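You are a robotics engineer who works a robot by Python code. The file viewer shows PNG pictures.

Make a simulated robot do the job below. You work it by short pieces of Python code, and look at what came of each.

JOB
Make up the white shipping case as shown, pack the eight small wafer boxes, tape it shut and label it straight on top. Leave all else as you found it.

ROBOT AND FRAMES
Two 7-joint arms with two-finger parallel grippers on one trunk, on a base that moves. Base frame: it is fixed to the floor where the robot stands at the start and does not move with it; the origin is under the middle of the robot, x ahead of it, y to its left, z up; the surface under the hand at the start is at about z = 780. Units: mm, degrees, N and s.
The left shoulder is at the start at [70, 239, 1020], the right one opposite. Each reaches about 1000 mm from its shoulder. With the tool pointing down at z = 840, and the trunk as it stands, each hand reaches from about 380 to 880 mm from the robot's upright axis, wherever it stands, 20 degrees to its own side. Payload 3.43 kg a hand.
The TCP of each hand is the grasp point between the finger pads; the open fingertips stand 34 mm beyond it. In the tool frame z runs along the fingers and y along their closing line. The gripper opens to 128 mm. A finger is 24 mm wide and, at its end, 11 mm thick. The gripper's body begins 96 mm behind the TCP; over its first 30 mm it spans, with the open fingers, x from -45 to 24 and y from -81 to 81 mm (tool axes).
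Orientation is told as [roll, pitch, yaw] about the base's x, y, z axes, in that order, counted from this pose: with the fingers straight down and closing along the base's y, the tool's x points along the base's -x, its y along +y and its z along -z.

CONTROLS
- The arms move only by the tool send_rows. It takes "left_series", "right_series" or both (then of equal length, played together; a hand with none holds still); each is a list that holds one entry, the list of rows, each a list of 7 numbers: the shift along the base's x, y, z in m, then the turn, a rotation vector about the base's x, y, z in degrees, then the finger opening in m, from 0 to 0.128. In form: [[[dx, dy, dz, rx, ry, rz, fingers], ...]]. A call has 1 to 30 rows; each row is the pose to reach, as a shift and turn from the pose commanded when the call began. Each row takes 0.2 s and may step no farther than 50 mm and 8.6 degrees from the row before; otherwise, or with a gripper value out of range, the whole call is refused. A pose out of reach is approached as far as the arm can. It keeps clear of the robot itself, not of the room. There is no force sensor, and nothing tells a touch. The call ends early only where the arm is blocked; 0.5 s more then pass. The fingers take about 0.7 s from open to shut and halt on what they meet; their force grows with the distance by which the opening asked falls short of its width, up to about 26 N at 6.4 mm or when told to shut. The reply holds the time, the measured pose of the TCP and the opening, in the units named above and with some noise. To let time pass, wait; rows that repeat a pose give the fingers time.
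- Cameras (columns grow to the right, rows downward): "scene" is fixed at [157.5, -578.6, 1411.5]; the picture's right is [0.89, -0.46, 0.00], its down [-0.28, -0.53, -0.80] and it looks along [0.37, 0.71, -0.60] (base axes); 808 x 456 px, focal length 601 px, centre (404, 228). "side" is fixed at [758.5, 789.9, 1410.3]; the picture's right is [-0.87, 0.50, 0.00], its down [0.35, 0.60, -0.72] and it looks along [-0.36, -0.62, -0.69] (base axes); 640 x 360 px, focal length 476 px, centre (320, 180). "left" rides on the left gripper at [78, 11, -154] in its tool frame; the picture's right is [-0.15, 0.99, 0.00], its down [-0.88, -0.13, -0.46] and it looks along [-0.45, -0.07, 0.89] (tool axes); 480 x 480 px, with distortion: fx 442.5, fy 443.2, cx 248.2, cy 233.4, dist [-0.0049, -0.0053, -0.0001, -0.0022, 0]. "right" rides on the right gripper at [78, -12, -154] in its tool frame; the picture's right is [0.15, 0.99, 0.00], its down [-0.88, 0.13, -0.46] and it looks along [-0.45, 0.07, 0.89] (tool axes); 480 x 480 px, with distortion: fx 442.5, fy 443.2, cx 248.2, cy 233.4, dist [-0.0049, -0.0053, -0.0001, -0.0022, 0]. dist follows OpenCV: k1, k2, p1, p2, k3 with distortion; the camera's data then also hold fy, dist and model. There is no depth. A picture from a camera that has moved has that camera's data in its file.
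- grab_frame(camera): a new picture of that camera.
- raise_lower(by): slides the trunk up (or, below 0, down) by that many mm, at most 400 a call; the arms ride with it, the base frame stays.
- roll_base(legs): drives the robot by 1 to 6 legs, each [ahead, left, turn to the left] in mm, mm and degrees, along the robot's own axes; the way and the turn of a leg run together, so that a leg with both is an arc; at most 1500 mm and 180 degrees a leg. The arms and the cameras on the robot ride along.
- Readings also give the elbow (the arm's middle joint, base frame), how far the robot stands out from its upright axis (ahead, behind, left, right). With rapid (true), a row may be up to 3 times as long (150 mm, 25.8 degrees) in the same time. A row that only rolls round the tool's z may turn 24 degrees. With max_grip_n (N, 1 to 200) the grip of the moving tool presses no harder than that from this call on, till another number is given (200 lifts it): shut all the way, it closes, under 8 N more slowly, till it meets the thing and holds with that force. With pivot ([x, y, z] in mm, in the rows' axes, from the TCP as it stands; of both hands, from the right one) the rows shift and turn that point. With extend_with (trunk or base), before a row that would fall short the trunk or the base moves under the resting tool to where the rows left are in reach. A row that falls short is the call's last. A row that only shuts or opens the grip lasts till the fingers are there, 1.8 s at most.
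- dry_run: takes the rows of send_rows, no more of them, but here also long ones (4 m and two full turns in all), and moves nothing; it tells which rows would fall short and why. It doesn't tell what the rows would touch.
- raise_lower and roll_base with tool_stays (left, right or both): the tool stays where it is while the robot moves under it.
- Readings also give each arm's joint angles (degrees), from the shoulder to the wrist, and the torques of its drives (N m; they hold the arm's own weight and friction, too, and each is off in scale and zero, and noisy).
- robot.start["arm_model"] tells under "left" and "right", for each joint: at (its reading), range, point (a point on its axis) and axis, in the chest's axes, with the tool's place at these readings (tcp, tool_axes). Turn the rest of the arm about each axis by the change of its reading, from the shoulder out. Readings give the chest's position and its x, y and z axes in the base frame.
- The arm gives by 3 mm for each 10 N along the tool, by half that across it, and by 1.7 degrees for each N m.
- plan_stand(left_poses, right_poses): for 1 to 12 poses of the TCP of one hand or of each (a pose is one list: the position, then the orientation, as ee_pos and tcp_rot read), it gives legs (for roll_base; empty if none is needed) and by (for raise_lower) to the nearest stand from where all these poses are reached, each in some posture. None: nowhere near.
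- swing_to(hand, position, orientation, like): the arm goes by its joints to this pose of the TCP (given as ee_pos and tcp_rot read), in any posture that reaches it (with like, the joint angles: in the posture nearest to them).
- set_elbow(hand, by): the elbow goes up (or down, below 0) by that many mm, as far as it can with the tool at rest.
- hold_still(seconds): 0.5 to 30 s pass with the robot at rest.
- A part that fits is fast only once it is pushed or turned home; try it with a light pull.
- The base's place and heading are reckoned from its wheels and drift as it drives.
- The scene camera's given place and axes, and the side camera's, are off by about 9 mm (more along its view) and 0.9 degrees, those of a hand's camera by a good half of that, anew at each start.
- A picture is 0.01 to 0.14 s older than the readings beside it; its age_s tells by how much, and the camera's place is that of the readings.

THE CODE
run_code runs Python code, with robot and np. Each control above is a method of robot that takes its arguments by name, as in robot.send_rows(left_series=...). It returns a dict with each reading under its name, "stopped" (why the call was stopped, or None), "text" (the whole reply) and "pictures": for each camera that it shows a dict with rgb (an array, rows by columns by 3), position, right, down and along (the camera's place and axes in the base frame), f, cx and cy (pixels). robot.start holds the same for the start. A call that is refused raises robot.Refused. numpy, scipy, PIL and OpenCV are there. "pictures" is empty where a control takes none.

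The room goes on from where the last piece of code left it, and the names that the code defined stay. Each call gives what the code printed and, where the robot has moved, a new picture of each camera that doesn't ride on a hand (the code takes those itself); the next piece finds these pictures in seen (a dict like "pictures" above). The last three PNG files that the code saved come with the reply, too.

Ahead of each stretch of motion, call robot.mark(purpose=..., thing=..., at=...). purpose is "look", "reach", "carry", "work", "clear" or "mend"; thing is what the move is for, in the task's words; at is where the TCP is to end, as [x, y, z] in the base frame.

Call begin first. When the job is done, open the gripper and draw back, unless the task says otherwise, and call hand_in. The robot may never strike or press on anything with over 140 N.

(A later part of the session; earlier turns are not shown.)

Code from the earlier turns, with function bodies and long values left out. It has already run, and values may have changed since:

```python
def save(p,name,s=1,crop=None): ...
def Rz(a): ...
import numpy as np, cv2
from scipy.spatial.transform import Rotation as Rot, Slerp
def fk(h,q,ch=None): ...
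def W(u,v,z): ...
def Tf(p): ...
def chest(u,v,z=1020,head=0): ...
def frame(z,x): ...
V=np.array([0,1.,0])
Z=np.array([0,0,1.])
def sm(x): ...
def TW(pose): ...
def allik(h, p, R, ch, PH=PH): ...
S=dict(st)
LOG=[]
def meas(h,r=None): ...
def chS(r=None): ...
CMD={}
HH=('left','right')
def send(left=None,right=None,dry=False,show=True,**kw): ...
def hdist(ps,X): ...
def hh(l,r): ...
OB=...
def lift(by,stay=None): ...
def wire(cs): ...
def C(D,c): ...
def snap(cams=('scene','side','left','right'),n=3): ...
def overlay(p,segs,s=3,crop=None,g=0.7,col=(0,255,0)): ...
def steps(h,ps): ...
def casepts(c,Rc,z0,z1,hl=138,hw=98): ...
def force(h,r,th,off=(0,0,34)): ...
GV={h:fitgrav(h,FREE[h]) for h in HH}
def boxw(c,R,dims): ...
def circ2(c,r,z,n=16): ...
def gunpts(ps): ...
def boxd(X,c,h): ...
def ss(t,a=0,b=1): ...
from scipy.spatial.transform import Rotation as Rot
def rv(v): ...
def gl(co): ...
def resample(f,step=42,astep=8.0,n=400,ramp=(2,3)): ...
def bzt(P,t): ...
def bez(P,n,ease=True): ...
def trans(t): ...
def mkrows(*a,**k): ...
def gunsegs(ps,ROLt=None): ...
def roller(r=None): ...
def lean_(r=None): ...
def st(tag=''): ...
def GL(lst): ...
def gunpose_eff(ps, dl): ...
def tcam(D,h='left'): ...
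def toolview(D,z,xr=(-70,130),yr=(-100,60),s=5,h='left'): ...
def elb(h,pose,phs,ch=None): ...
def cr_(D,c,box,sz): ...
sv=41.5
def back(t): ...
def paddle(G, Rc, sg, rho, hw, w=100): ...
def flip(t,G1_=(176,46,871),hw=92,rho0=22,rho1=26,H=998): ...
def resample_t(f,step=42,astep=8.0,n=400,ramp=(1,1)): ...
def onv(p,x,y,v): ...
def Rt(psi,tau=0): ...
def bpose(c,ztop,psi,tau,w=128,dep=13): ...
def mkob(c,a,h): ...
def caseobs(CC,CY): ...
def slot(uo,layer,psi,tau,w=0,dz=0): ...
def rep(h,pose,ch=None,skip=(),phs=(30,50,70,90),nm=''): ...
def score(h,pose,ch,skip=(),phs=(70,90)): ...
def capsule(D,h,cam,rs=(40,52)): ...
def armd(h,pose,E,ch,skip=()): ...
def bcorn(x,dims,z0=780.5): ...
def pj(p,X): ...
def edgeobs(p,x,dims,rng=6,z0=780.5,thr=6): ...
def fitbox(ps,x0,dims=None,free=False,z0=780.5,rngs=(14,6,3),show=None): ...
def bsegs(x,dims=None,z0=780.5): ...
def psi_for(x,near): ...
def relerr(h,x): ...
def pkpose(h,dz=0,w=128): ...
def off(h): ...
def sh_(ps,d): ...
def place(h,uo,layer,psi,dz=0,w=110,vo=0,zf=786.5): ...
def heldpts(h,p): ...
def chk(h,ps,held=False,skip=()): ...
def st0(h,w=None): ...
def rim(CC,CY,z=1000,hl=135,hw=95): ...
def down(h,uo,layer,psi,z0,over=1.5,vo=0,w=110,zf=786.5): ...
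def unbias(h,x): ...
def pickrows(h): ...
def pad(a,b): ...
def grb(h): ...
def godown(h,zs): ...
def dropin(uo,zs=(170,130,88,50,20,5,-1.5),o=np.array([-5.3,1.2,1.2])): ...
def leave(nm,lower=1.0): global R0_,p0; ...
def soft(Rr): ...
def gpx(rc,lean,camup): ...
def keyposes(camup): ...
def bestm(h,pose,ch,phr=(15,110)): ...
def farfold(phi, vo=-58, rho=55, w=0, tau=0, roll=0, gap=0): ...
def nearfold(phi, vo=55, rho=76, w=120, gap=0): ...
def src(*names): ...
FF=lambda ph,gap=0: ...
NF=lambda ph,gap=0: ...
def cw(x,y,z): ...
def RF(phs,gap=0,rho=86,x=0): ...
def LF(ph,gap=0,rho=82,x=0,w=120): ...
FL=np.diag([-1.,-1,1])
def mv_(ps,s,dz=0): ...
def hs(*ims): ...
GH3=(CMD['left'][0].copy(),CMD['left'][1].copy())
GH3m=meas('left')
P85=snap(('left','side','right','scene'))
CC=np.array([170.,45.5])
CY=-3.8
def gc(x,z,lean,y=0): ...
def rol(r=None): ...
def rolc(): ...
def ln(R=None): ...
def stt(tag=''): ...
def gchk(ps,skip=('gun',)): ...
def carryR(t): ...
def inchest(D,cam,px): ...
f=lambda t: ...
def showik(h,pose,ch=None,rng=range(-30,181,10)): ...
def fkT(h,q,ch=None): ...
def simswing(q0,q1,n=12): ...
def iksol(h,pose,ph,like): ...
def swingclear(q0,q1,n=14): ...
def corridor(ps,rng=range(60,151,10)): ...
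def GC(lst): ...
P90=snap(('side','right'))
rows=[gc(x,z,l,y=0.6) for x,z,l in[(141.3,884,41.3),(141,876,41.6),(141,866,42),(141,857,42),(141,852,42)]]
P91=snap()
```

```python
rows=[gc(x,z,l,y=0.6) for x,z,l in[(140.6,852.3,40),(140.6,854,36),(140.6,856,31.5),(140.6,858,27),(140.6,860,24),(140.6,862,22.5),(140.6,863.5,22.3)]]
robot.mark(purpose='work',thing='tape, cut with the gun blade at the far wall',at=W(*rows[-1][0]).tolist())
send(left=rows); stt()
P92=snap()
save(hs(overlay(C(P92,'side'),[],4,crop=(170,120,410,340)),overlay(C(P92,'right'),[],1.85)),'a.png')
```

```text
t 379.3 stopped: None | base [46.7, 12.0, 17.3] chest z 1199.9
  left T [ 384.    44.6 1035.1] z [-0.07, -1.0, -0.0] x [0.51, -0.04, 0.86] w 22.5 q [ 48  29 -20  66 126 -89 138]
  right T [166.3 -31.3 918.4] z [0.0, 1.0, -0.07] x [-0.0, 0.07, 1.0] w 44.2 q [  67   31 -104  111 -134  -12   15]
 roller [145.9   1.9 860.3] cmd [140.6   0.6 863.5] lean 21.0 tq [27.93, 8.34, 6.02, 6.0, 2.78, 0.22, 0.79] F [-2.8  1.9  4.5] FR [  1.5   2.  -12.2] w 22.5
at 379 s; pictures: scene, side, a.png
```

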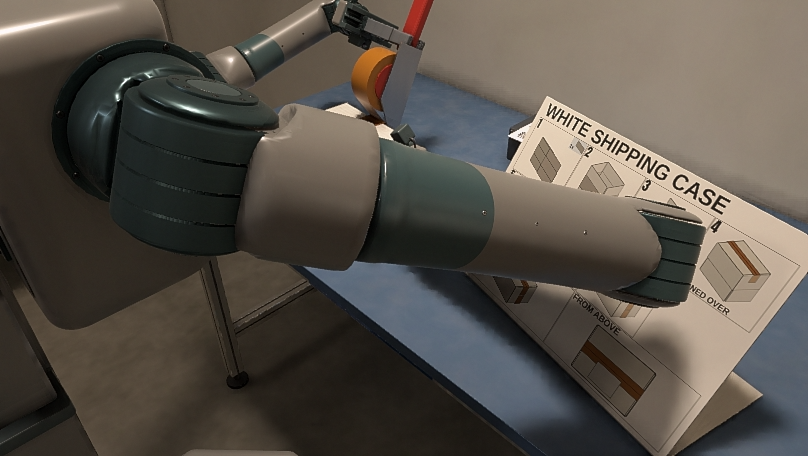

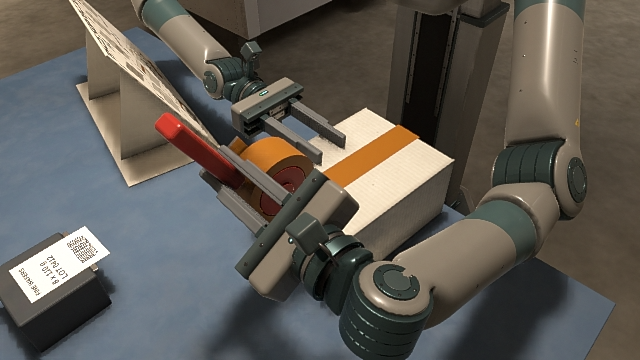

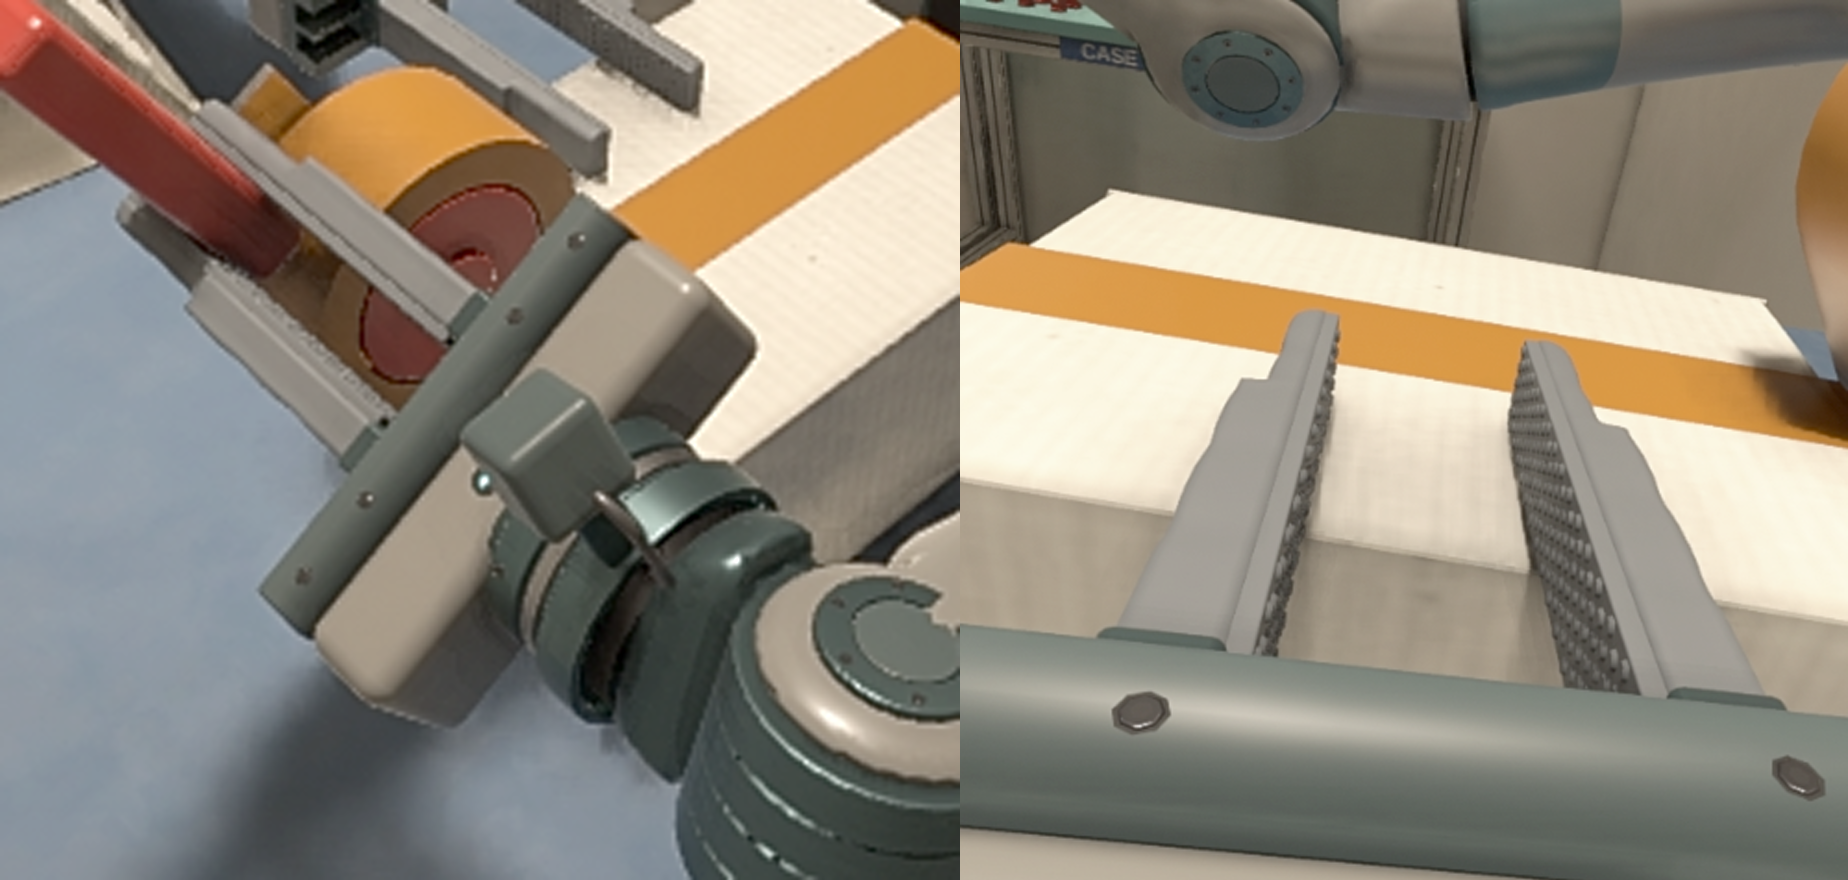

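```python
rows=[gc(x,z,l,y=0.6) for x,z,l in[(147,865,22),(157,872,21),(171,887,19),(185,906,17),(195,923,15.5),(199,932,15)]]
robot.mark(purpose='clear',thing='tape gun off the far wall',at=W(*rows[-1][0]).tolist())
send(left=rows); stt()
P93=snap()
gs=gunsegs((meas('left')[0],meas('left')[1]@FL))
save(hs(overlay(C(P93,'side'),gs[:48],4,crop=(150,120,390,340)),overlay(C(P93,'scene'),[],7,crop=(350,40,480,166))),'a.png')
```

```text
t 381.0 stopped: None | base [46.7, 12.0, 17.3] chest z 1199.9
  left T [ 417.9   41.3 1112.7] z [-0.07, -1.0, -0.0] x [0.42, -0.03, 0.91] w 21.8 q [ 57  27 -20  60 125 -91 136]
  right T [166.1 -31.1 918.4] z [-0.0, 1.0, -0.07] x [-0.0, 0.07, 1.0] w 44.2 q [  67   31 -104  111 -134  -12   15]
 roller [199.5   0.8 931.5] cmd [199.    0.6 932. ] lean 14.7 tq [31.15, 5.64, 5.73, 5.74, 2.21, 0.97, 0.1] F [-0.1  0.1  3.7] FR [  1.5   1.  -11.5] w 21.8
at 381 s; pictures: scene, side, a.png
```

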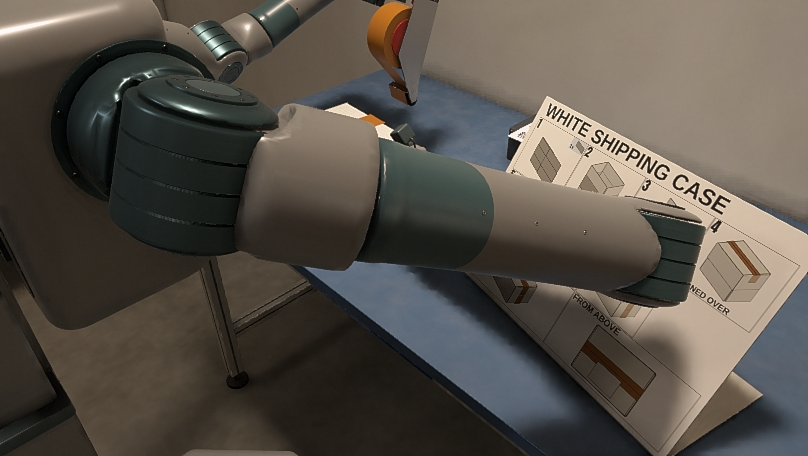

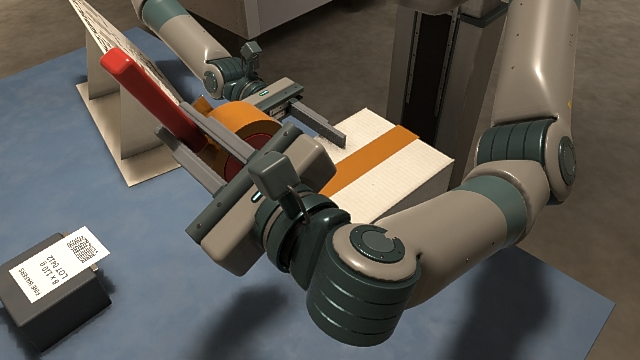

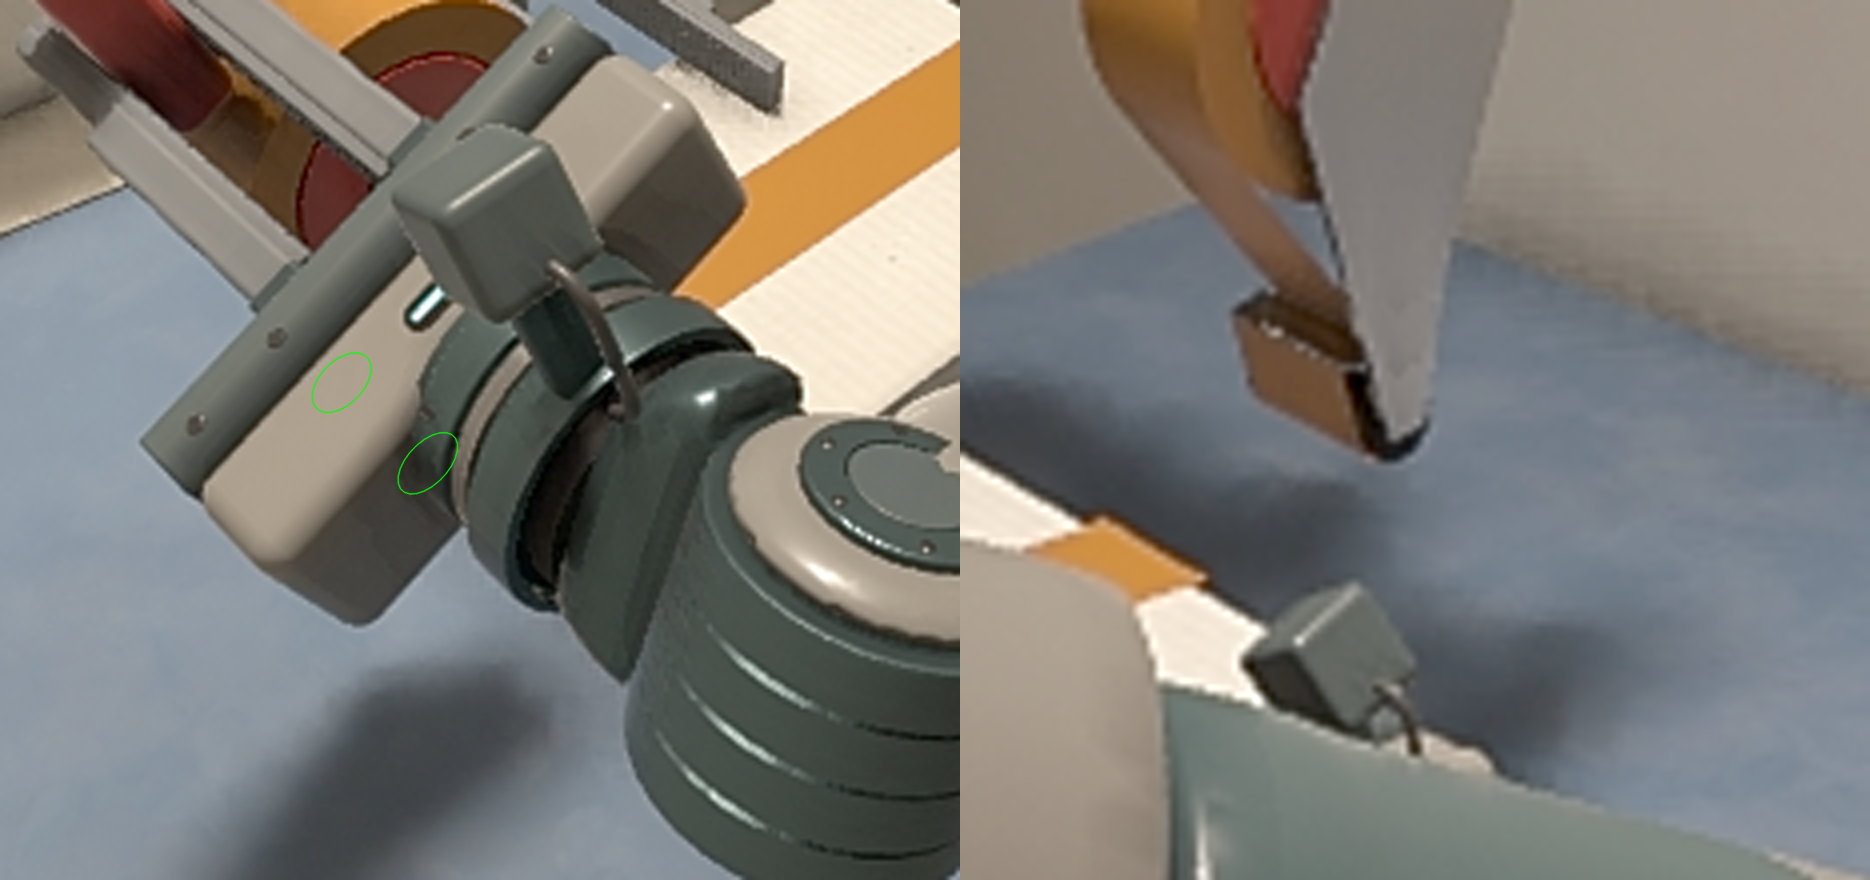

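```python
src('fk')
RNG={h:np.array(robot.start['arm_model'][h]['range'],float) for h in HH}
def predict(h,q0,ps,ch=None,wts=None,sub=4,k0=0.):
    ch=ch or chS(); q=np.array(q0,float); out=[]; Wi=np.diag(1/np.array(wts if wts is not None else np.ones(7),float))
    p,R,_,_=fk(h,q,ch); prev=(p,R); first=TW(CMD[h]) if False else None
    for P_ in ps:
        pb,Rb=TW(P_[:2]); sl=Slerp([0,1],Rot.from_matrix([prev[1],Rb]))
        for s in np.linspace(0,1,sub+1)[1:]:
            pt=prev[0]+(pb-prev[0])*s; Rt_=sl(s).as_matrix()
            for it in range(3):
                p,R,pts,axs=fk(h,q,ch); J=np.vstack([np.cross(axs,p-pts).T/1000,np.array(axs).T])
                e_=np.r_[(pt-p)/1000,Rot.from_matrix(Rt_@R.T).as_rotvec()]
                q=q+np.degrees(Wi@J.T@np.linalg.solve(J@Wi@J.T+1e-5*np.eye(6),e_))
        prev=(pb,Rb); out.append(q.copy())
    return np.array(out)
# test on the gun carry
s0_=(GH3[0],GH3[1],0); e0_=gc(-172,848,-22); s0=s0_; e0=e0_
Pc=[s0[0],s0[0]+[0,5,170],np.array([400,290,1090.]),np.array([100,310,1120.]),np.array([-130,290,1090.]),e0[0]+[-16,110,20],e0[0]]
LLt=resample(lambda t:(bzt(Pc,t),carryR(t),0),44,8.2,ramp=(3,3))
Qp=predict('left',P85['S']['left_joint angles'],LLt,chS(P85['S'])); print(Qp[[7,15,20,24,27,28]].round())
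print([ (round(r['t'],1),r['left_joint angles']) for r in LOG if 341<r['t']<353])
```

```text
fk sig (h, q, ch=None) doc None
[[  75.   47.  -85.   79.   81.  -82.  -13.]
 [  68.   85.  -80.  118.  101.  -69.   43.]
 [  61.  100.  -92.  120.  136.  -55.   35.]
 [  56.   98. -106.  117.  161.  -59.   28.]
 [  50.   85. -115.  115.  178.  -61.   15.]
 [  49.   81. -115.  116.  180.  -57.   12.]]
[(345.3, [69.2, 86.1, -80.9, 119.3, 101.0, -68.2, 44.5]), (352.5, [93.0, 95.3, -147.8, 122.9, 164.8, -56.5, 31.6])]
at 381 s; pictures: none, as the robot has not moved
```

```python
CC=np.array([167.,45.5]); OB['case']=(cw(0,0,843),Rz(CY),np.array([138,98.5,62.]))
def marg(h,Q): return np.minimum(Q-RNG[h][:,0],RNG[h][:,1]-Q).min(1)
def armrep(h,ps,skip=('gun',),ch=None,q0=None,k=3):
    ch=ch or chS(); Q=predict(h,S[h+'_joint angles'] if q0 is None else q0,ps,ch); m=marg(h,Q); o=[]
    for i,(q,p) in enumerate(zip(Q,ps)):
        E=Tf(fk(h,q,ch)[2][3]); d=armd(h,p,E,ch,skip); o.append('%s%d'%(d[0][:3],d[1]))
        if i%k==0 or i==len(ps)-1: print('   ',np.round(p[0]).astype(int),q.round().astype(int),'m',int(m[i]),'E',np.round(E).astype(int))
    print('   min margin',round(m.min()),'max dq/row',np.abs(np.diff(Q,axis=0)).max().round(),'arm',' '.join(o)); return Q
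s0=st0('left'); eH=(GH3m[0]+[0,0,40],GH3m[1],0)
Rmid=Rz(170)@eH[1]; dR=Rot.from_matrix(s0[1]@Rmid.T).as_rotvec()
def retR(t):
    return Rot.from_rotvec(dR*(1-float(sm(np.clip(t/0.62,0,1))))).as_matrix()@Rz(170*(1-float(np.clip((t-0.12)/0.76,0,1))))@eH[1]
Pc=[s0[0],s0[0]+[-10,70,5],np.array([395,200,1060.]),np.array([430,195,960.]),eH[0]+[0,0,50],eH[0]]
LL=resample(lambda t:(bzt(Pc,t),retR(t),0),42,8.2,ramp=(2,2)); print(len(LL),steps('left',LL))
gchk(LL); armrep('left',LL);
print(OB['disp'],OB['gus'])
```

```text
30 (np.float64(22.2), np.float64(8.1))
cas58/cas194/r151/z922 cas54/cas202/r152/z916 cas64/cas204/r158/z907 cas80/cas196/r167/z902 cas77/cas187/r179/z899 cas74/cas178/r191/z900 cas78/cas170/r205/z904 cas87/cas162/r218/z909 cas96/cas156/r231/z917 cas106/cas150/r239/z926 cas115/cas145/r226/z935 cas124/cas140/r211/z944 cas125/cas134/r200/z949 cas126/cas129/r193/z952 cas116/cas127/r186/z953 cas101/cas126/r185/z955 cas90/cas124/r188/z955 cas79/cas119/r196/z953 cas75/cas113/r208/z949 cas78/cas108/r223/z941 cas87/cas105/r240/z930 cas98/cas104/r243/z919 cas111/cas104/r239/z907 cas120/cas106/r236/z896 dis120/cas105/r234/z885 dis112/cas105/r228/z874 dis114/cas105/r220/z864 cas122/cas102/r215/z854 cas121/cas88/r210/z835 cas122/cas78/r207/z821
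    [ 416   55 1113] [ 58  28 -21  58 125 -93 135] m 21 E [ 108  277 1025]
    [ 411  100 1101] [  64   31  -25   54  117 -102  121] m 12 E [ 114  299 1066]
    [ 410  124 1086] [  69   33  -29   53  107 -108  100] m 7 E [ 119  306 1095]
    [ 410  143 1068] [  72   34  -35   56   97 -111   80] m 4 E [ 122  309 1115]
    [ 412  159 1047] [  74   34  -41   60   88 -111   62] m 3 E [ 123  312 1126]
    [ 415  171 1023] [  75   35  -48   66   79 -111   43] m 4 E [ 123  313 1129]
    [421 180 994] [  75   35  -55   70   72 -109   23] m 6 E [ 123  312 1127]
    [428 184 959] [  75   35  -59   69   70 -105   -1] m 10 E [ 123  310 1120]
    [435 183 926] [  74   34  -62   66   70 -100  -26] m 14 E [ 124  306 1111]
    [440 180 895] [ 73  34 -65  64  71 -97 -52] m 18 E [ 125  300 1103]
    [442 178 862] [ 71  33 -66  62  70 -94 -55] m 21 E [ 125  293 1089]
   min margin 4 max dq/row 9.0 arm cas109 cas128 cas141 cas150 cas158 cas166 cas173 cas178 cas183 cas187 cas191 cas193 cas195 cas197 cas198 cas198 cas198 cas197 cas197 cas195 cas193 cas191 cas189 cas186 cas184 cas181 cas179 cas177 cas168 cas157
(array([ 592., -168.,  817.]), array([[1., 0., 0.],
       [0., 1., 0.],
       [0., 0., 1.]]), array([56., 61., 37.])) (array([ 310., -500.,  880.]), array([[ 1. ,  0.2,  0. ],
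       [-0.2,  1. , -0. ],
       [-0. ,  0. ,  1. ]]), array([ 25., 130., 100.]))
at 381 s; pictures: none, as the robot has not moved
```

```python
UP=140
ch0=chS(); ch1=(ch0[0]+[0,0,UP],ch0[1])
qL=np.array(S['left_joint angles'],float)
for k in range(1,8): qL=predict('left',qL,[meas('left')],(ch0[0]+[0,0,UP*k/7],ch0[1]))[-1]
print(qL.round()); armrep('left',LL,ch=ch1,q0=qL,k=4)
def RL(pitch,yaw): 
    p=np.radians(pitch); return Rz(yaw)@frame(np.array([np.cos(p),0,-np.sin(p)]),-V)
r0=(CMD['right'][0]+Z*UP,CMD['right'][1],44)
pre=(np.array([445.,-162,866]),RL(10,-7),30)
sl=Slerp([0,1],Rot.from_matrix([r0[1],pre[1]]))
Pc=[r0[0],r0[0]+[90,20,5],np.array([380,-70,1030.]),pre[0]+[-10,10,50],pre[0]]
RR=resample(lambda t:(bzt(Pc,t),sl(float(np.clip(t/0.85,0,1))).as_matrix(),44-14*t),40,8.0,ramp=(2,3))
print(len(RR)); chk('right',RR,skip=()); QR=armrep('right',RR,ch=ch1,skip=('gun',),k=2)
pick=(np.array([489.,-167,859]),RL(10,-7),0)
plc=(cw(-73,-50,930),RL(12,-7+CY),0)
Pc=[pick[0],pick[0]+[-50,5,10],pick[0]+[-60,20,160],plc[0]+[60,-20,110],plc[0]+[0,0,50],plc[0]]
sl2=Slerp([0,1],Rot.from_matrix([pick[1],plc[1]]))
R2=[pick]+resample(lambda t:(bzt(Pc,t),sl2(t).as_matrix(),0),40,8.0)
chk('right',R2); armrep('right',R2,ch=ch1,q0=QR[-1],k=3);
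```

```text
[ 52.  23. -22.  46. 122. -96. 118.]
    [ 416   55 1113] [ 53  25 -22  45 122 -97 118] m 17 E [  97  254 1125]
    [ 410  109 1096] [  58   30  -28   45  110 -102   99] m 12 E [ 102  287 1164]
    [ 410  137 1075] [  61   33  -35   51   97 -103   75] m 12 E [ 103  302 1186]
    [ 412  159 1047] [  63   34  -43   59   84 -101   54] m 14 E [ 102  311 1198]
    [ 417  174 1014] [ 65  35 -52  66  72 -98  33] m 16 E [ 104  311 1201]
    [425 183 971] [ 65  34 -61  66  65 -94   5] m 21 E [ 108  302 1198]
    [435 183 926] [ 64  32 -65  59  66 -88 -30] m 27 E [ 114  286 1189]
    [442 178 876] [ 63  28 -68  51  67 -81 -60] m 33 E [ 121  262 1175]
    [442 178 862] [ 63  27 -68  48  67 -80 -61] m 34 E [ 121  255 1170]
   min margin 12 max dq/row 9.0 arm cas179 cas197 cas210 cas220 cas228 cas236 cas243 wal245 wal245 wal245 wal246 wal248 wal249 wal251 wal253 wal255 wal257 wal259 wal260 wal260 wal258 cas251 cas243 cas234 cas225 cas217 cas209 cas201 cas185 cas174
21
right car97 car96 car95 car95 cas94 cas86 cas79 cas72 cas64 cas57 cas51 cas46 car40 car35 car32 car32 cas29 cas20 cas17 cas24 cas26 (np.float64(140.4), np.float64(7.6))
    [ 174  -29 1055] [  65   31 -103  109 -134  -13   15] m 30 E [ 114 -582 1173]
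    [ 205  -27 1055] [  54   30  -91  107 -129  -12   12] m 35 E [  80 -579 1112]
    [ 243  -31 1049] [  41   27  -77  103 -123  -11    8] m 40 E [  32 -560 1047]
    [ 281  -42 1039] [  30   22  -64   99 -118  -10    4] m 44 E [ -18 -525  992]
    [ 317  -57 1024] [  20   14  -51   96 -114   -9    0] m 37 E [ -68 -473  952]
    [ 350  -76 1003] [  13    5  -38   92 -110   -8   -5] m 27 E [-111 -405  928]
    [379 -97 978] [   8   -7  -25   87 -107   -6  -11] m 16 E [-142 -326  925]
    [ 404 -118  951] [   7  -19  -12   83 -106   -4  -17] m 3 E [-155 -243  945]
    [ 423 -136  922] [   9  -31    2   78 -104   -5  -22] m -7 E [-146 -173  981]
    [ 437 -153  892] [  13  -34    9   73 -103  -10  -20] m -10 E [-124 -159  996]
    [ 445 -162  866] [  14  -27    2   68 -106  -16   -9] m -4 E [-110 -197  978]
   min margin -12 max dq/row 7.0 arm car117 car113 car107 car103 car99 car96 car94 car92 car92 car93 car94 cas89 cas77 cas65 cas54 cas43 cas33 cas25 cas22 cas24 cas25
right dis12 dis24 cas22 cas14 cas13 cas4 cas0 cas12 cas21 cas28 cas30 cas29 cas23 cas15 cas32 cas16 cas7 (np.float64(353.0), np.float64(132.8))
    [ 489 -167  859] [  22  -23   -1   56 -107  -20    0] m 0 E [ -57 -226  985]
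    [ 435 -152  907] [  13  -38   14   76 -100   -7  -29] m -15 E [-126 -134 1014]
    [ 349 -113  966] [   3  -62   25   93 -106    9  -45] m -38 E [-193  -22 1126]
    [251 -69 994] [-26 -75   9 102 -87  21 -72] m -52 E [-257   20 1223]
    [150 -24 988] [-71 -77 -23 103 -71  34 -89] m -53 E [-306   27 1285]
    [ 92   0 939] [-69 -77 -10  95 -65  46 -94] m -54 E [-308   26 1279]
    [ 91   0 930] [-65 -77  -5  94 -65  47 -94] m -54 E [-304   26 1272]
   min margin -60 max dq/row 21.0 arm cas27 cas26 cas24 cas26 cas35 cas46 cas57 cas67 cas76 cas82 cas90 cas101 cas115 cas128 cas133 cas131 cas128
at 381 s; pictures: none, as the robot has not moved
```

```python
for nm,ps in(('now',r0),('pre',pre),('pick',pick),('place',plc)):
    Q,M,E=allik('right',*TW(ps[:2]),ch1); print(nm)
    for ph in(10,30,50,70,90,110):
        i=int((ph+180)//5); e_=Tf(E[i])
        print('  ',ph,np.round(e_).astype(int),armd('right',ps,e_,ch1,('gun',)),' | '.join('%s m%d'%(Q[b,i].round().astype(int).tolist(),M[b,i]) for b in range(4) if M[b,i]>-5))
print(RNG['right'])
```

```text
now
   10 [-105 -402  930] ('card', 119) [13, 3, -24, 110, -100, 69, -55] m26 | [13, 3, -24, 110, 80, -69, 125] m26
   30 [ -60 -486  958] ('card', 119) [21, 16, -39, 110, -92, 51, -53] m34 | [21, 16, -39, 110, 88, -51, 127] m34
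   50 [  -5 -549 1012] ('card', 119) [32, 25, -57, 110, -81, 34, -54] m34 | [32, 25, -57, 110, 99, -34, 126] m34
   70 [  54 -584 1084] ('card', 119) [47, 31, -78, 110, -59, 17, -68] m34 | [47, 31, -78, 110, 121, -17, 112] m34
   90 [ 110 -585 1167] ('card', 119) [64, 31, -100, 110, 28, 10, -149] m23 | [64, 31, -100, 110, -152, -10, 31] m12
   110 [ 155 -554 1250] ('card', 119) [80, 26, -122, 110, 74, 25, 174] m-1 | [80, 26, -122, 110, -106, -25, -6] m25
pre
   10 [ -60 -326  952] ('case', 25) [21, -6, -36, 67, 109, 43, 172] m0 | [21, -6, -36, 67, -71, -43, -8] m16
   30 [ -19 -371  968] ('case', 25) [27, 1, -53, 67, -59, -54, -1] m23
   50 [  28 -400  999] ('case', 25) [36, 5, -71, 67, 132, 64, -172] m0 | [36, 5, -71, 67, -48, -64, 8] m28
   70 [  74 -411 1040] ('case', 25) [46, 7, -90, 67, 144, 72, -162] m9 | [46, 7, -90, 67, -36, -72, 18] m30
   90 [ 115 -401 1088] ('case', 25) [55, 6, -108, 67, 157, 78, -151] m6 | [55, 6, -108, 67, -23, -78, 29] m28
   110 [ 144 -373 1136] ('case', 25) [64, 1, -126, 67, -9, -82, 41] m20
pick
   10 [ -23 -311  974] ('case', 27) [26, -8, -33, 56, -76, -39, -1] m14
   30 [   9 -349  987] ('case', 27) [32, -2, -50, 56, 117, 49, -176] m-3 | [32, -2, -50, 56, -62, -49, 4] m20
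   50 [  45 -376 1013] ('case', 27) [39, 2, -69, 56, 130, 57, -168] m3 | [39, 2, -69, 56, -50, -57, 12] m24
   70 [  82 -386 1048] ('case', 27) [47, 4, -87, 56, 143, 64, -160] m12 | [47, 4, -87, 56, -37, -64, 20] m26
   90 [ 114 -380 1087] ('case', 27) [55, 3, -106, 56, 156, 70, -150] m7 | [55, 3, -106, 56, -24, -70, 30] m25
   110 [ 139 -359 1127] ('case', 27) [63, -1, -124, 56, -10, -73, 41] m22
place
   10 [-173 -288  927] ('case', 127) [8, -10, -82, 94, 107, 98, 167] m5 | [8, -10, -82, 94, -73, -98, -13] m13
   30 [ -88 -290  949] ('case', 107) [21, -9, -96, 94, 121, 112, 174] m-1 | [21, -9, -96, 94, -59, -112, -6] m2
   50 [ -14 -272  991] ('case', 89) 
   70 [  41 -236 1049] ('case', 85) 
   90 [  70 -187 1115] ('case', 97) 
   110 [  70 -132 1183] ('case', 114) 
[[ -66.  170.]
 [ -23.  147.]
 [-147.  147.]
 [   2.  144.]
 [-164.  164.]
 [-115.  115.]
 [-172.  172.]]
at 381 s; pictures: none, as the robot has not moved
```

```python
def prof(h,ps,ch,phs=(-10,10,30,50,70,90)):
    Q,M,E=allik(h,*TW(ps[:2]),ch); return [int(np.max(np.where(Q[:,int((ph+180)//5),5]<0,M[:,int((ph+180)//5)],-99))) for ph in phs]
for st_ in[(-303,-150,1340,0),(-303,-150,1400,0),(-303,-150,1440,0),(-303,-50,1340,0),(-303,50,1340,0),(-350,0,1340,0),(-350,50,1300,0),(-400,50,1260,0),(-400,100,1260,0),(-400,100,1200,0),(-450,100,1200,0),(-350,-50,1340,0),(-330,-50,1380,0)]:
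    ch=chest(*st_); print(st_,'pick',prof('right',pick,ch),'place',prof('right',plc,ch))
print('left hand')
for cam in(1,-1):
    pk=(np.array([489.,-167,859]),RL(10,0)@(FL if cam<0 else np.eye(3))); pc=(cw(-73,50,930),RL(12,CY)@(FL if cam<0 else np.eye(3)))
    for st_ in[(-303,-150,1340,0),(-303,-150,1400,0)]:
        ch=chest(*st_); print(cam,st_,'pick',prof('left',pk,ch),'place',prof('left',pc,ch))
```

```text
(-303, -150, 1340, 0) pick [6, 14, 20, 24, 26, 25] place [10, 13, 2, -9, -17, -18]
(-303, -150, 1400, 0) pick [6, 11, 15, 18, 19, 18] place [11, 13, 6, -4, -11, -12]
(-303, -150, 1440, 0) pick [-99, -99, -99, -99, -99, -99] place [10, 13, 9, 0, -6, -8]
(-303, -50, 1340, 0) pick [12, 21, 29, 35, 38, 38] place [21, 19, 3, -11, -21, -25]
(-303, 50, 1340, 0) pick [16, 26, 35, 43, 47, 49] place [23, 23, 8, -7, -21, -28]
(-350, 0, 1340, 0) pick [14, 22, 29, 35, 38, 39] place [23, 29, 12, -2, -13, -20]
(-350, 50, 1300, 0) pick [15, 25, 34, 41, 46, 47] place [20, 20, 14, -2, -15, -23]
(-400, 50, 1260, 0) pick [15, 24, 32, 39, 43, 45] place [18, 18, 18, 2, -9, -17]
(-400, 100, 1260, 0) pick [18, 27, 35, 43, 47, 49] place [13, 13, 13, 8, -5, -15]
(-400, 100, 1200, 0) pick [17, 28, 37, 45, 51, 53] place [6, 6, 6, 2, -11, -20]
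(-450, 100, 1200, 0) pick [18, 27, 34, 41, 45, 47] place [12, 12, 12, 9, -2, -10]
(-350, -50, 1340, 0) pick [11, 19, 25, 30, 33, 33] place [19, 24, 10, -3, -14, -18]
(-330, -50, 1380, 0) pick [11, 18, 25, 29, 31, 31] place [21, 25, 10, -3, -13, -17]
left hand
1 (-303, -150, 1340, 0) pick [-3, -6, -3, 4, 12, 22] place [6, 11, 11, 10, -4, -1]
1 (-303, -150, 1400, 0) pick [6, 11, 15, 17, 18, 18] place [7, 22, 20, -5, 0, 6]
-1 (-303, -150, 1340, 0) pick [6, 14, 20, 24, 26, 25] place [6, 11, 11, 11, 11, 11]
-1 (-303, -150, 1400, 0) pick [6, 11, 15, 17, 18, 18] place [5, 22, 22, 22, 22, 22]
at 381 s; pictures: none, as the robot has not moved
```

```python
def jpath(h,qa,qb,ch,pa,pb,bump=(0,0,0),n=60):
    # tool poses of a joint-linear move, with the end errors blended out
    def fq(t): return fkT(h,qa+(qb-qa)*t,ch)
    A=fq(0);B=fq(1); ea=Rot.from_matrix(pa[1]@A[1].T).as_rotvec(); eb=Rot.from_matrix(pb[1]@B[1].T).as_rotvec()
    def f(t):
        p,R=fq(t); return (p+(pa[0]-A[0])*(1-t)+(pb[0]-B[0])*t+np.array(bump)*4*t*(1-t),Rot.from_rotvec(ea*(1-t)+eb*t).as_matrix()@R,pa[2]+(pb[2]-pa[2])*t)
    return f
def iks(h,pose,ph,like,ch):
    Q,M,E=allik(h,*TW(pose[:2]),ch); i=int((ph+180)//5); b=np.argmin(np.abs(Q[:,i]-like).sum(1)); return Q[b,i]
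qa=np.array(S['right_joint angles'],float)
pre0=(np.array([425.,-155,900]),RL(12,-7),30)
for ph in(60,80):
    qb=iks('right',pre0,ph,np.array([46,7,-90,67,-36,-72,18]),ch1)
    RR=resample(jpath('right',qa,qb,ch1,r0,pre0,bump=(0,0,10)),40,8,n=120); print(len(RR)); chk('right',RR); QR=armrep('right',RR+[pre,pick],ch=ch1,k=3)
    Pc=[pick[0],pick[0]+[-45,5,25],pick[0]+[-50,10,170],plc[0]+[110,-30,130],plc[0]+[0,0,50],plc[0]]
    R2=resample(lambda t:(bzt(Pc,t),sl2(t).as_matrix(),0),40,8.0)
    chk('right',R2); armrep('right',R2,ch=ch1,q0=QR[-1],k=4)
```

```text
20
right car97 car96 car95 car95 car97 car98 car94 car92 cas86 car76 car67 cas56 cas46 cas36 cas30 cas30 cas28 cas28 cas24 cas22 (np.float64(145.3), np.float64(7.9))
    [ 172  -27 1060] [  67   30 -104  109 -133  -14   16] m 30 E [ 120 -579 1181]
    [ 213   -7 1098] [  59   27  -94  105 -124  -19   20] m 39 E [ 104 -558 1132]
    [ 278   -7 1120] [  47   23  -79   99 -112  -21   18] m 44 E [  70 -526 1066]
    [ 349  -30 1109] [ 36  15 -64  94 -95 -23   7] m 38 E [  24 -477 1006]
    [ 406  -70 1061] [ 29   8 -54  89 -77 -30  -6] m 31 E [ -11 -427  974]
    [ 433 -117  981] [ 24   2 -48  83 -65 -42 -13] m 25 E [ -37 -385  958]
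    [ 427 -151  908] [ 21  -2 -43  78 -59 -51 -16] m 21 E [ -55 -354  951]
    [ 489 -167  859] [ 29  -5 -43  56 -68 -45   2] m 18 E [  -5 -335  980]
   min margin 18 max dq/row 12.0 arm car117 car114 car111 car108 car106 car104 car102 car101 car101 car101 car102 cas101 cas90 cas79 cas68 cas58 cas47 cas40 cas35 cas32 cas25 cas27
right dis23 cas23 cas19 cas18 cas7 cas15 cas28 cas36 cas40 cas40 cas35 cas26 cas13 cas29 cas17 cas7 (np.float64(342.5), np.float64(132.9))
    [ 479 -166  867] [ 28  -4 -43  60 -66 -46  -2] m 18 E [ -14 -339  974]
    [ 388 -130  964] [ 19  -5 -44  90 -57 -60 -26] m 18 E [ -76 -332  945]
    [ 257  -68 1006] [  8 -11 -53 103 -67 -72 -33] m 12 E [-157 -287  930]
    [121 -10 974] [ -4 -14 -66 100 -83 -79 -25] m 9 E [-248 -262  931]
    [ 91   0 930] [ -6 -13 -68  94 -86 -81 -16] m 9 E [-265 -265  931]
   min margin 9 max dq/row 9.0 arm cas26 cas26 cas34 cas47 cas60 cas72 cas78 cas79 cas81 cas88 cas101 cas115 cas126 cas131 cas131 cas128
21
right car97 car96 car95 car96 car98 car96 car91 cas85 cas78 cas69 cas60 cas50 cas40 cas31 cas25 cas26 cas27 cas28 cas28 cas25 cas22 (np.float64(143.7), np.float64(7.6))
    [ 171  -28 1058] [  67   30 -105  109 -133  -14   17] m 30 E [ 120 -579 1182]
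    [ 203  -11 1085] [  61   28  -98  105 -125  -19   23] m 38 E [ 110 -563 1145]
    [ 261   -6 1101] [  51   25  -85  100 -112  -21   23] m 43 E [  82 -540 1088]
    [ 329  -20 1092] [ 39  19 -70  95 -95 -20  13] m 41 E [  39 -500 1026]
    [ 389  -52 1054] [ 33  13 -62  90 -74 -28  -2] m 35 E [  10 -459  992]
    [426 -97 991] [ 29   8 -57  85 -61 -41  -8] m 30 E [ -10 -420  974]
    [ 430 -143  920] [ 25   2 -51  79 -55 -54 -12] m 25 E [ -31 -383  961]
    [ 445 -162  866] [ 26   0 -51  68 -61 -53  -2] m 22 E [ -25 -366  965]
    [ 489 -167  859] [ 32  -2 -50  56 -63 -49   4] m 20 E [   8 -349  987]
   min margin 21 max dq/row 11.0 arm car117 car114 car111 car107 car105 car102 car100 car98 car97 car96 car96 car97 car97 cas90 cas80 cas69 cas58 cas48 cas40 cas35 cas32 cas25 cas27
right dis23 cas23 cas19 cas18 cas7 cas15 cas28 cas36 cas40 cas40 cas35 cas26 cas13 cas29 cas17 cas7 (np.float64(342.5), np.float64(132.9))
    [ 479 -166  867] [ 30  -2 -50  60 -61 -50   1] m 21 E [   1 -354  981]
    [ 388 -130  964] [ 23  -1 -50  90 -54 -66 -22] m 21 E [ -50 -357  953]
    [ 257  -68 1006] [ 13  -7 -59 103 -63 -79 -29] m 15 E [-121 -311  933]
    [121 -10 974] [  2 -11 -71 100 -78 -87 -23] m 11 E [-209 -277  927]
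    [ 91   0 930] [ -1 -11 -74  94 -81 -87 -15] m 11 E [-229 -277  926]
   min margin 11 max dq/row 9.0 arm cas26 cas26 cas34 cas47 cas60 cas72 cas80 cas81 cas81 cas86 cas97 cas112 cas126 cas131 cas131 cas128
at 381 s; pictures: none, as the robot has not moved
```

```python
robot.mark(purpose='clear',thing='right hand off the taped case',at=W(*(CMD['right'][0]+Z*UP)).tolist())
lift(UP,stay='left')
P94=snap(('side','right','scene'))
print(meas('right')[0]-CMD['right'][0])
qa=np.array(S['right_joint angles'],float); r0=st0('right'); ch1=chS()
pre0=(np.array([425.,-155,895]),RL(12,-7),30)
qb=iks('right',pre0,100,np.array([55,7,-100,67,-26,-78,28]),ch1)
RR=resample(jpath('right',qa,qb,ch1,r0,pre0,bump=(0,0,10)),40,8,n=120); print(len(RR)); chk('right',RR); QR=armrep('right',RR+[pre,pick],k=4)
s0=st0('left'); eH=(GH3m[0]+[0,0,40],GH3m[1],0)
Rmid=Rz(170)@eH[1]; dR=Rot.from_matrix(s0[1]@Rmid.T).as_rotvec()
Pc=[s0[0],s0[0]+[-10,70,5],np.array([395,200,1060.]),np.array([430,195,960.]),eH[0]+[0,0,50],eH[0]]
LL=resample(lambda t:(bzt(Pc,t),retR(t),0),42,8.2,ramp=(2,2)); print(len(LL),steps('left',LL)); armrep('left',LL,k=6)
RRp=[r0]*0+RR+[RR[-1]]*(len(LL)-len(RR))
print([round(min(hdist(r,gunpts((l[0],l[1]@FL))),hh((l[0],l[1],22),r))) for l,r in zip(LL,RRp)])
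send(left=LL,right=RRp,dry=True)
save(hs(overlay(C(P94,'right'),wire(casepts(CC,Rz(CY),781,904.5)),1.85),overlay(C(P94,'side'),[],4,crop=(230,80,470,302))),'a.png')
```

```text
left meas-cmd [ 1.5 -1.  -3. ] 0.2
right meas-cmd [-1.1 -1.4 -1.8] 0.5
t 383.8 stopped: None | base [46.7, 12.0, 17.3] chest z 1336.6
  left T [ 419.8   40.4 1109.9] z [-0.07, -1.0, -0.0] x [0.42, -0.03, 0.91] w 21.8 q [ 52  24 -23  48 123 -94 120]
  right T [ 167.2  -31.7 1052.9] z [0.0, 1.0, -0.09] x [-0.0, 0.09, 1.0] w 44.6 q [  67   31 -104  112 -134  -11   14]
[-1.1 -1.4 -1.8]
21
right car97 car96 car96 car98 cas92 cas83 cas75 cas67 cas59 cas50 cas40 cas30 cas19 cas8 cas9 cas15 cas19 cas24 cas26 cas24 cas20 (np.float64(29.6), np.float64(7.8))
    [ 170  -28 1057] [  68   30 -105  110 -133  -13   17] m 31 E [ 122 -580 1181]
    [ 209   -5 1079] [  61   27  -98  104 -120  -20   27] m 39 E [ 112 -556 1138]
    [ 290   -2 1074] [ 46  22 -79  98 -98 -17  22] m 44 E [  64 -521 1054]
    [ 376  -34 1025] [ 38  15 -70  91 -64 -29   0] m 38 E [  33 -476 1009]
    [ 426 -102  946] [ 33   9 -64  83 -51 -49  -6] m 31 E [   9 -429  983]
    [ 425 -155  895] [ 29   4 -59  78 -49 -63  -7] m 27 E [  -8 -395  970]
    [ 489 -167  859] [ 35   0 -59  57 -56 -53   7] m 23 E [  27 -366  995]
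   min margin 23 max dq/row 11.0 arm car117 car115 car111 car108 car106 car103 car101 car99 car97 car96 car96 car95 car95 cas88 cas77 cas67 cas56 cas45 cas37 cas32 cas30 cas25 cas27
30 (np.float64(22.2), np.float64(8.1))
    [ 416   55 1113] [ 53  25 -23  46 123 -97 119] m 18 E [  96  258 1122]
    [ 410  124 1086] [  60   32  -32   48  105 -102   87] m 12 E [ 103  298 1174]
    [ 412  159 1047] [  64   35  -44   60   85 -101   55] m 14 E [ 103  313 1196]
    [421 180 994] [ 65  35 -58  67  68 -97  21] m 18 E [ 107  309 1200]
    [435 183 926] [ 65  32 -65  59  67 -88 -30] m 27 E [ 114  289 1188]
    [442 178 862] [ 63  28 -69  49  67 -80 -60] m 34 E [ 122  259 1168]
   min margin 13 max dq/row 9.0 arm cas178 cas196 cas210 cas219 cas228 cas236 cas243 wal245 wal245 wal245 wal246 wal248 wal249 wal251 wal253 wal255 wal257 wal259 wal260 wal260 wal258 cas251 cas242 cas234 cas225 cas217 cas209 cas201 cas185 cas174
[101, 101, 106, 109, 113, 116, 111, 96, 68, 53, 46, 67, 105, 145, 171, 193, 218, 220, 222, 225, 223, 215, 206, 184, 163, 147, 136, 129, 127, 127]
every row is in reach
at 384 s; pictures: scene, side, a.png
```

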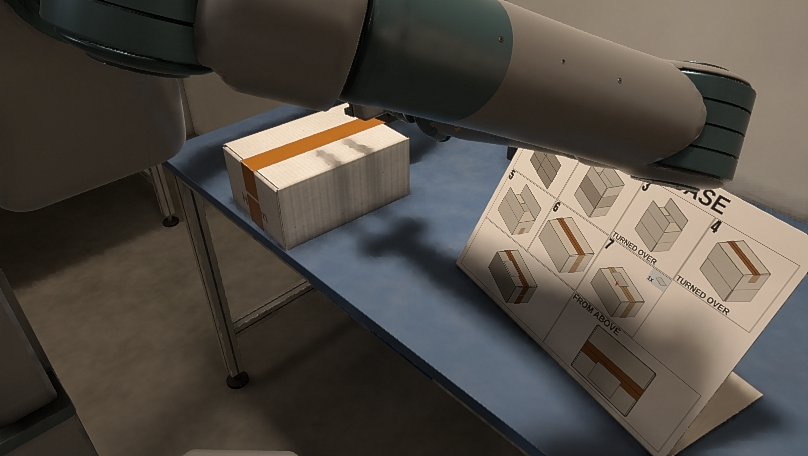

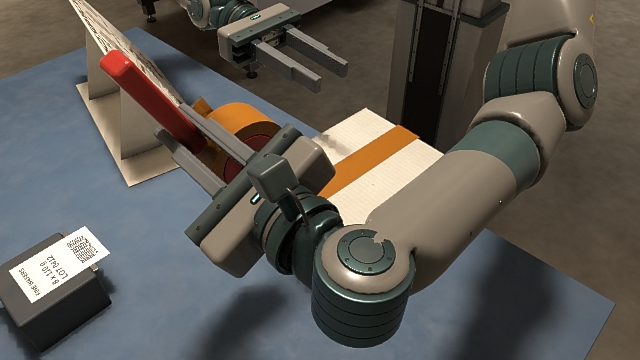

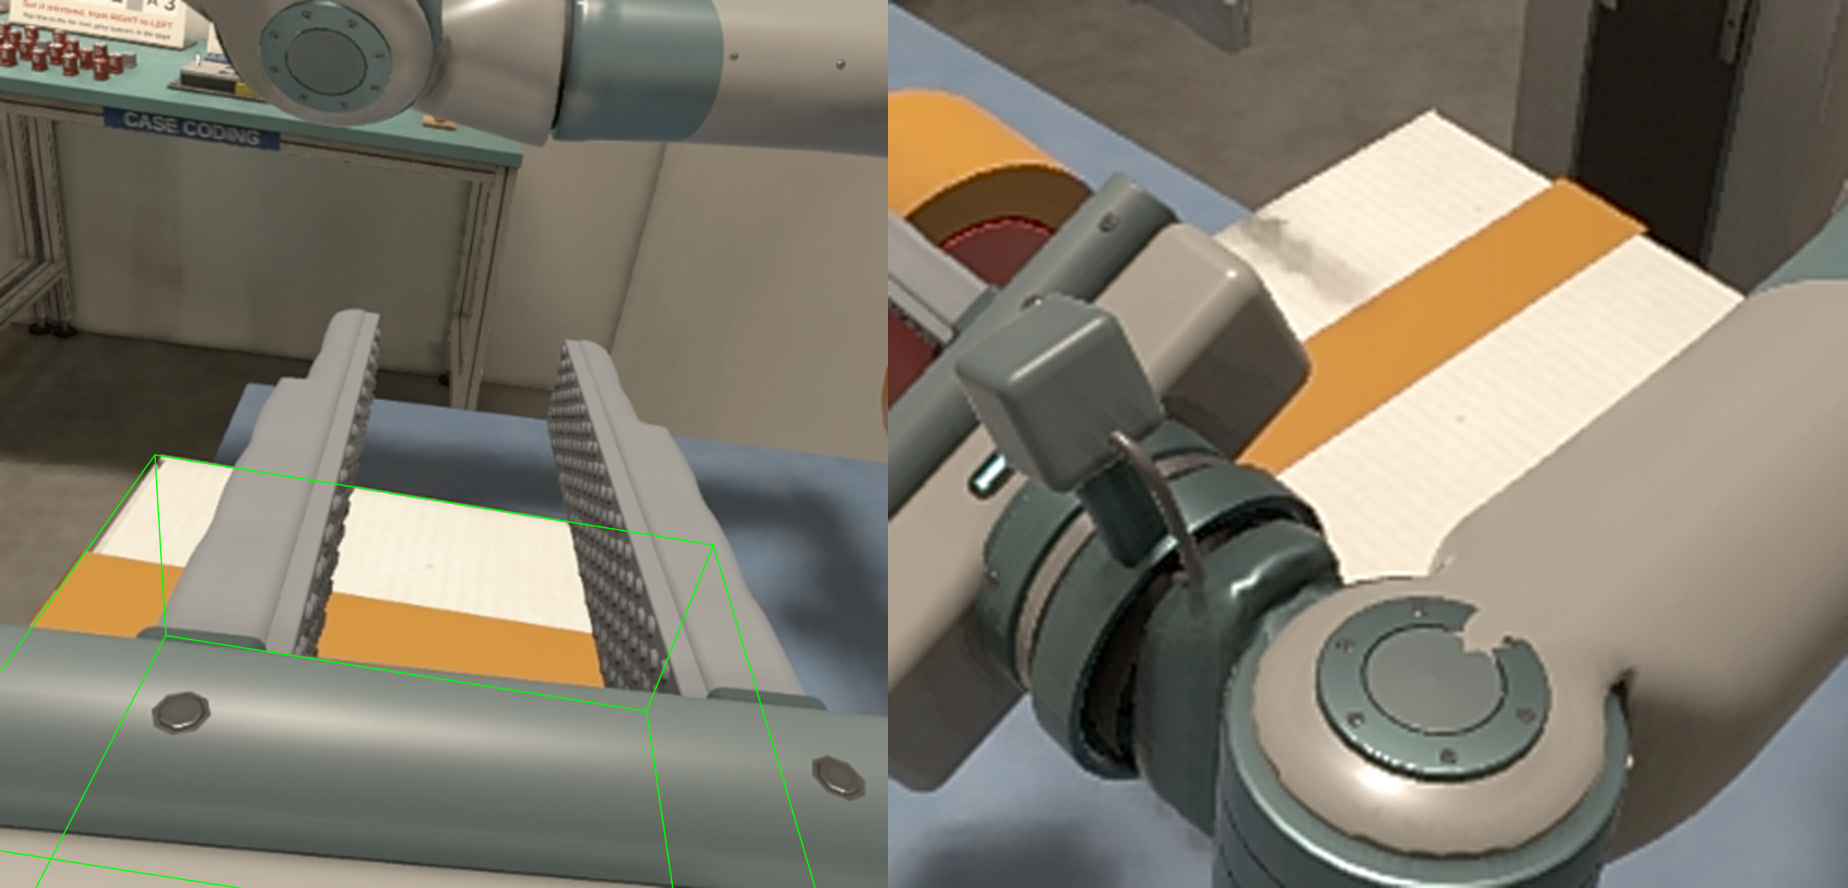

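```python
qb=iks('right',pre0,95,np.array([55,7,-100,67,-26,-78,28]),ch1)
fj=jpath('right',qa,qb,ch1,r0,pre0)
def fr(t):
    p,R,w=fj(t); b=np.sin(np.pi*t**1.6)**1.0*np.sin(np.pi*t)**0.3 if 0<t<1 else 0
    return (p+np.array([0,-12,34])*b,R,w)
RR=resample(fr,40,8,n=120); print(len(RR)); chk('right',RR); QR=armrep('right',RR+[pre,pick],k=5)
dl=len(LL)-len(RR); RRp=[r0]*dl+RR
print(dl,[round(min(hdist(r,gunpts((l[0],l[1]@FL))),hh((l[0],l[1],22),r))) for l,r in zip(LL,RRp)])
send(left=LL,right=RRp,dry=True);
```

```text
21
right car97 car95 car95 car96 cas97 cas91 cas87 cas83 cas79 car72 car62 car54 car47 cas39 cas29 cas25 cas27 cas28 cas28 cas25 cas20 (np.float64(32.8), np.float64(7.7))
    [ 170  -28 1057] [  68   30 -105  110 -133  -13   16] m 31 E [ 122 -580 1181]
    [ 230   -7 1089] [  57   27  -93  103 -116  -20   27] m 40 E [ 102 -554 1120]
    [ 339  -28 1083] [ 40  20 -70  98 -73 -20   2] m 42 E [  44 -508 1028]
    [421 -94 989] [ 35  12 -66  88 -51 -46  -7] m 35 E [  22 -453  995]
    [ 425 -155  895] [ 30   4 -59  78 -49 -63  -7] m 27 E [  -7 -396  971]
    [ 489 -167  859] [ 35   1 -60  57 -55 -54   7] m 23 E [  28 -367  996]
   min margin 24 max dq/row 12.0 arm car117 car114 car110 car107 car104 car103 car102 car100 car100 car100 car99 car99 car99 car98 car98 cas83 cas67 cas51 cas40 cas33 cas30 cas25 cas27
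9 [102, 110, 124, 139, 155, 171, 188, 188, 174, 158, 143, 128, 116, 109, 110, 117, 133, 122, 110, 109, 114, 116, 128, 126, 106, 97, 103, 114, 122, 127]
every row is in reach
at 384 s; pictures: scene, side
```

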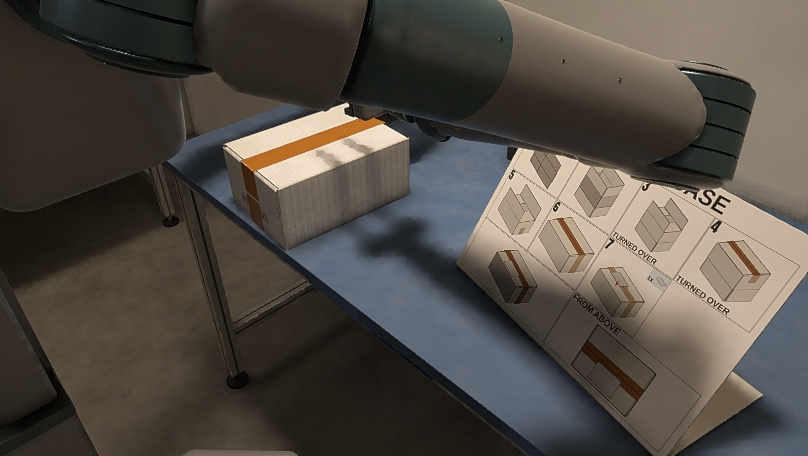

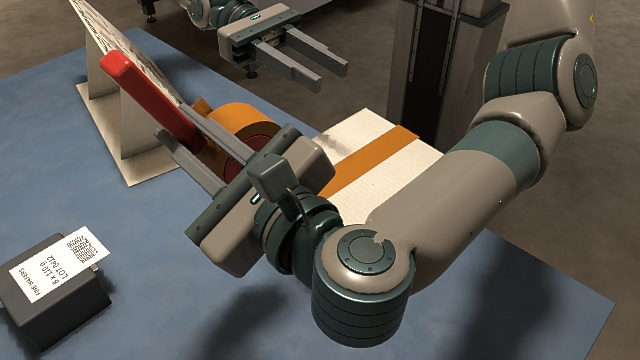

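```python
Pc=[s0[0],s0[0]+[-10,70,5],np.array([395,200,1060.]),np.array([430,195,960.]),eH[0]+[0,0,50],eH[0]]
LL=resample(lambda t:(bzt(Pc,t),retR(t),0),42,8.2,ramp=(2,0))
LL=LL+[(GH3m[0]+[0,0,dz],GH3m[1],0) for dz in(22,10,3.5,0.5,-0.7)]
print(len(LL),steps('left',LL))
robot.mark(purpose='carry',thing='tape gun back to its place',at=W(*GH3m[0]).tolist())
send(left=LL); print(off('left'),force('left',S,GV['left']),S['left_gripper_width'],S['left_joint torques'])
P95=snap(('side','left','scene'))
save(hs(overlay(C(P95,'left'),[],1.85),overlay(C(P85,'left'),[],1.85)),'a.png')
```

```text
34 (np.float64(33.2), np.float64(8.1))
t 391.7 stopped: None | base [46.7, 12.0, 17.3] chest z 1337.5
  left T [443.8 175.6 822.1] z [0.0, -0.01, -1.0] x [-0.18, 0.98, -0.01] w 21.8 q [ 60  25 -67  44  65 -77 -63]
  right T [ 166.8  -31.7 1053.4] z [0.0, 1.0, -0.09] x [-0.0, 0.09, 1.0] w 44.6 q [  67   31 -104  112 -134  -11   14]
[ 1.7 -2.2  0.8] [0.3 0.5 5.2] 21.8 [30.17, 5.56, 6.02, 2.45, 0.05, 0.4, -0.01]
at 392 s; pictures: scene, side, a.png
```

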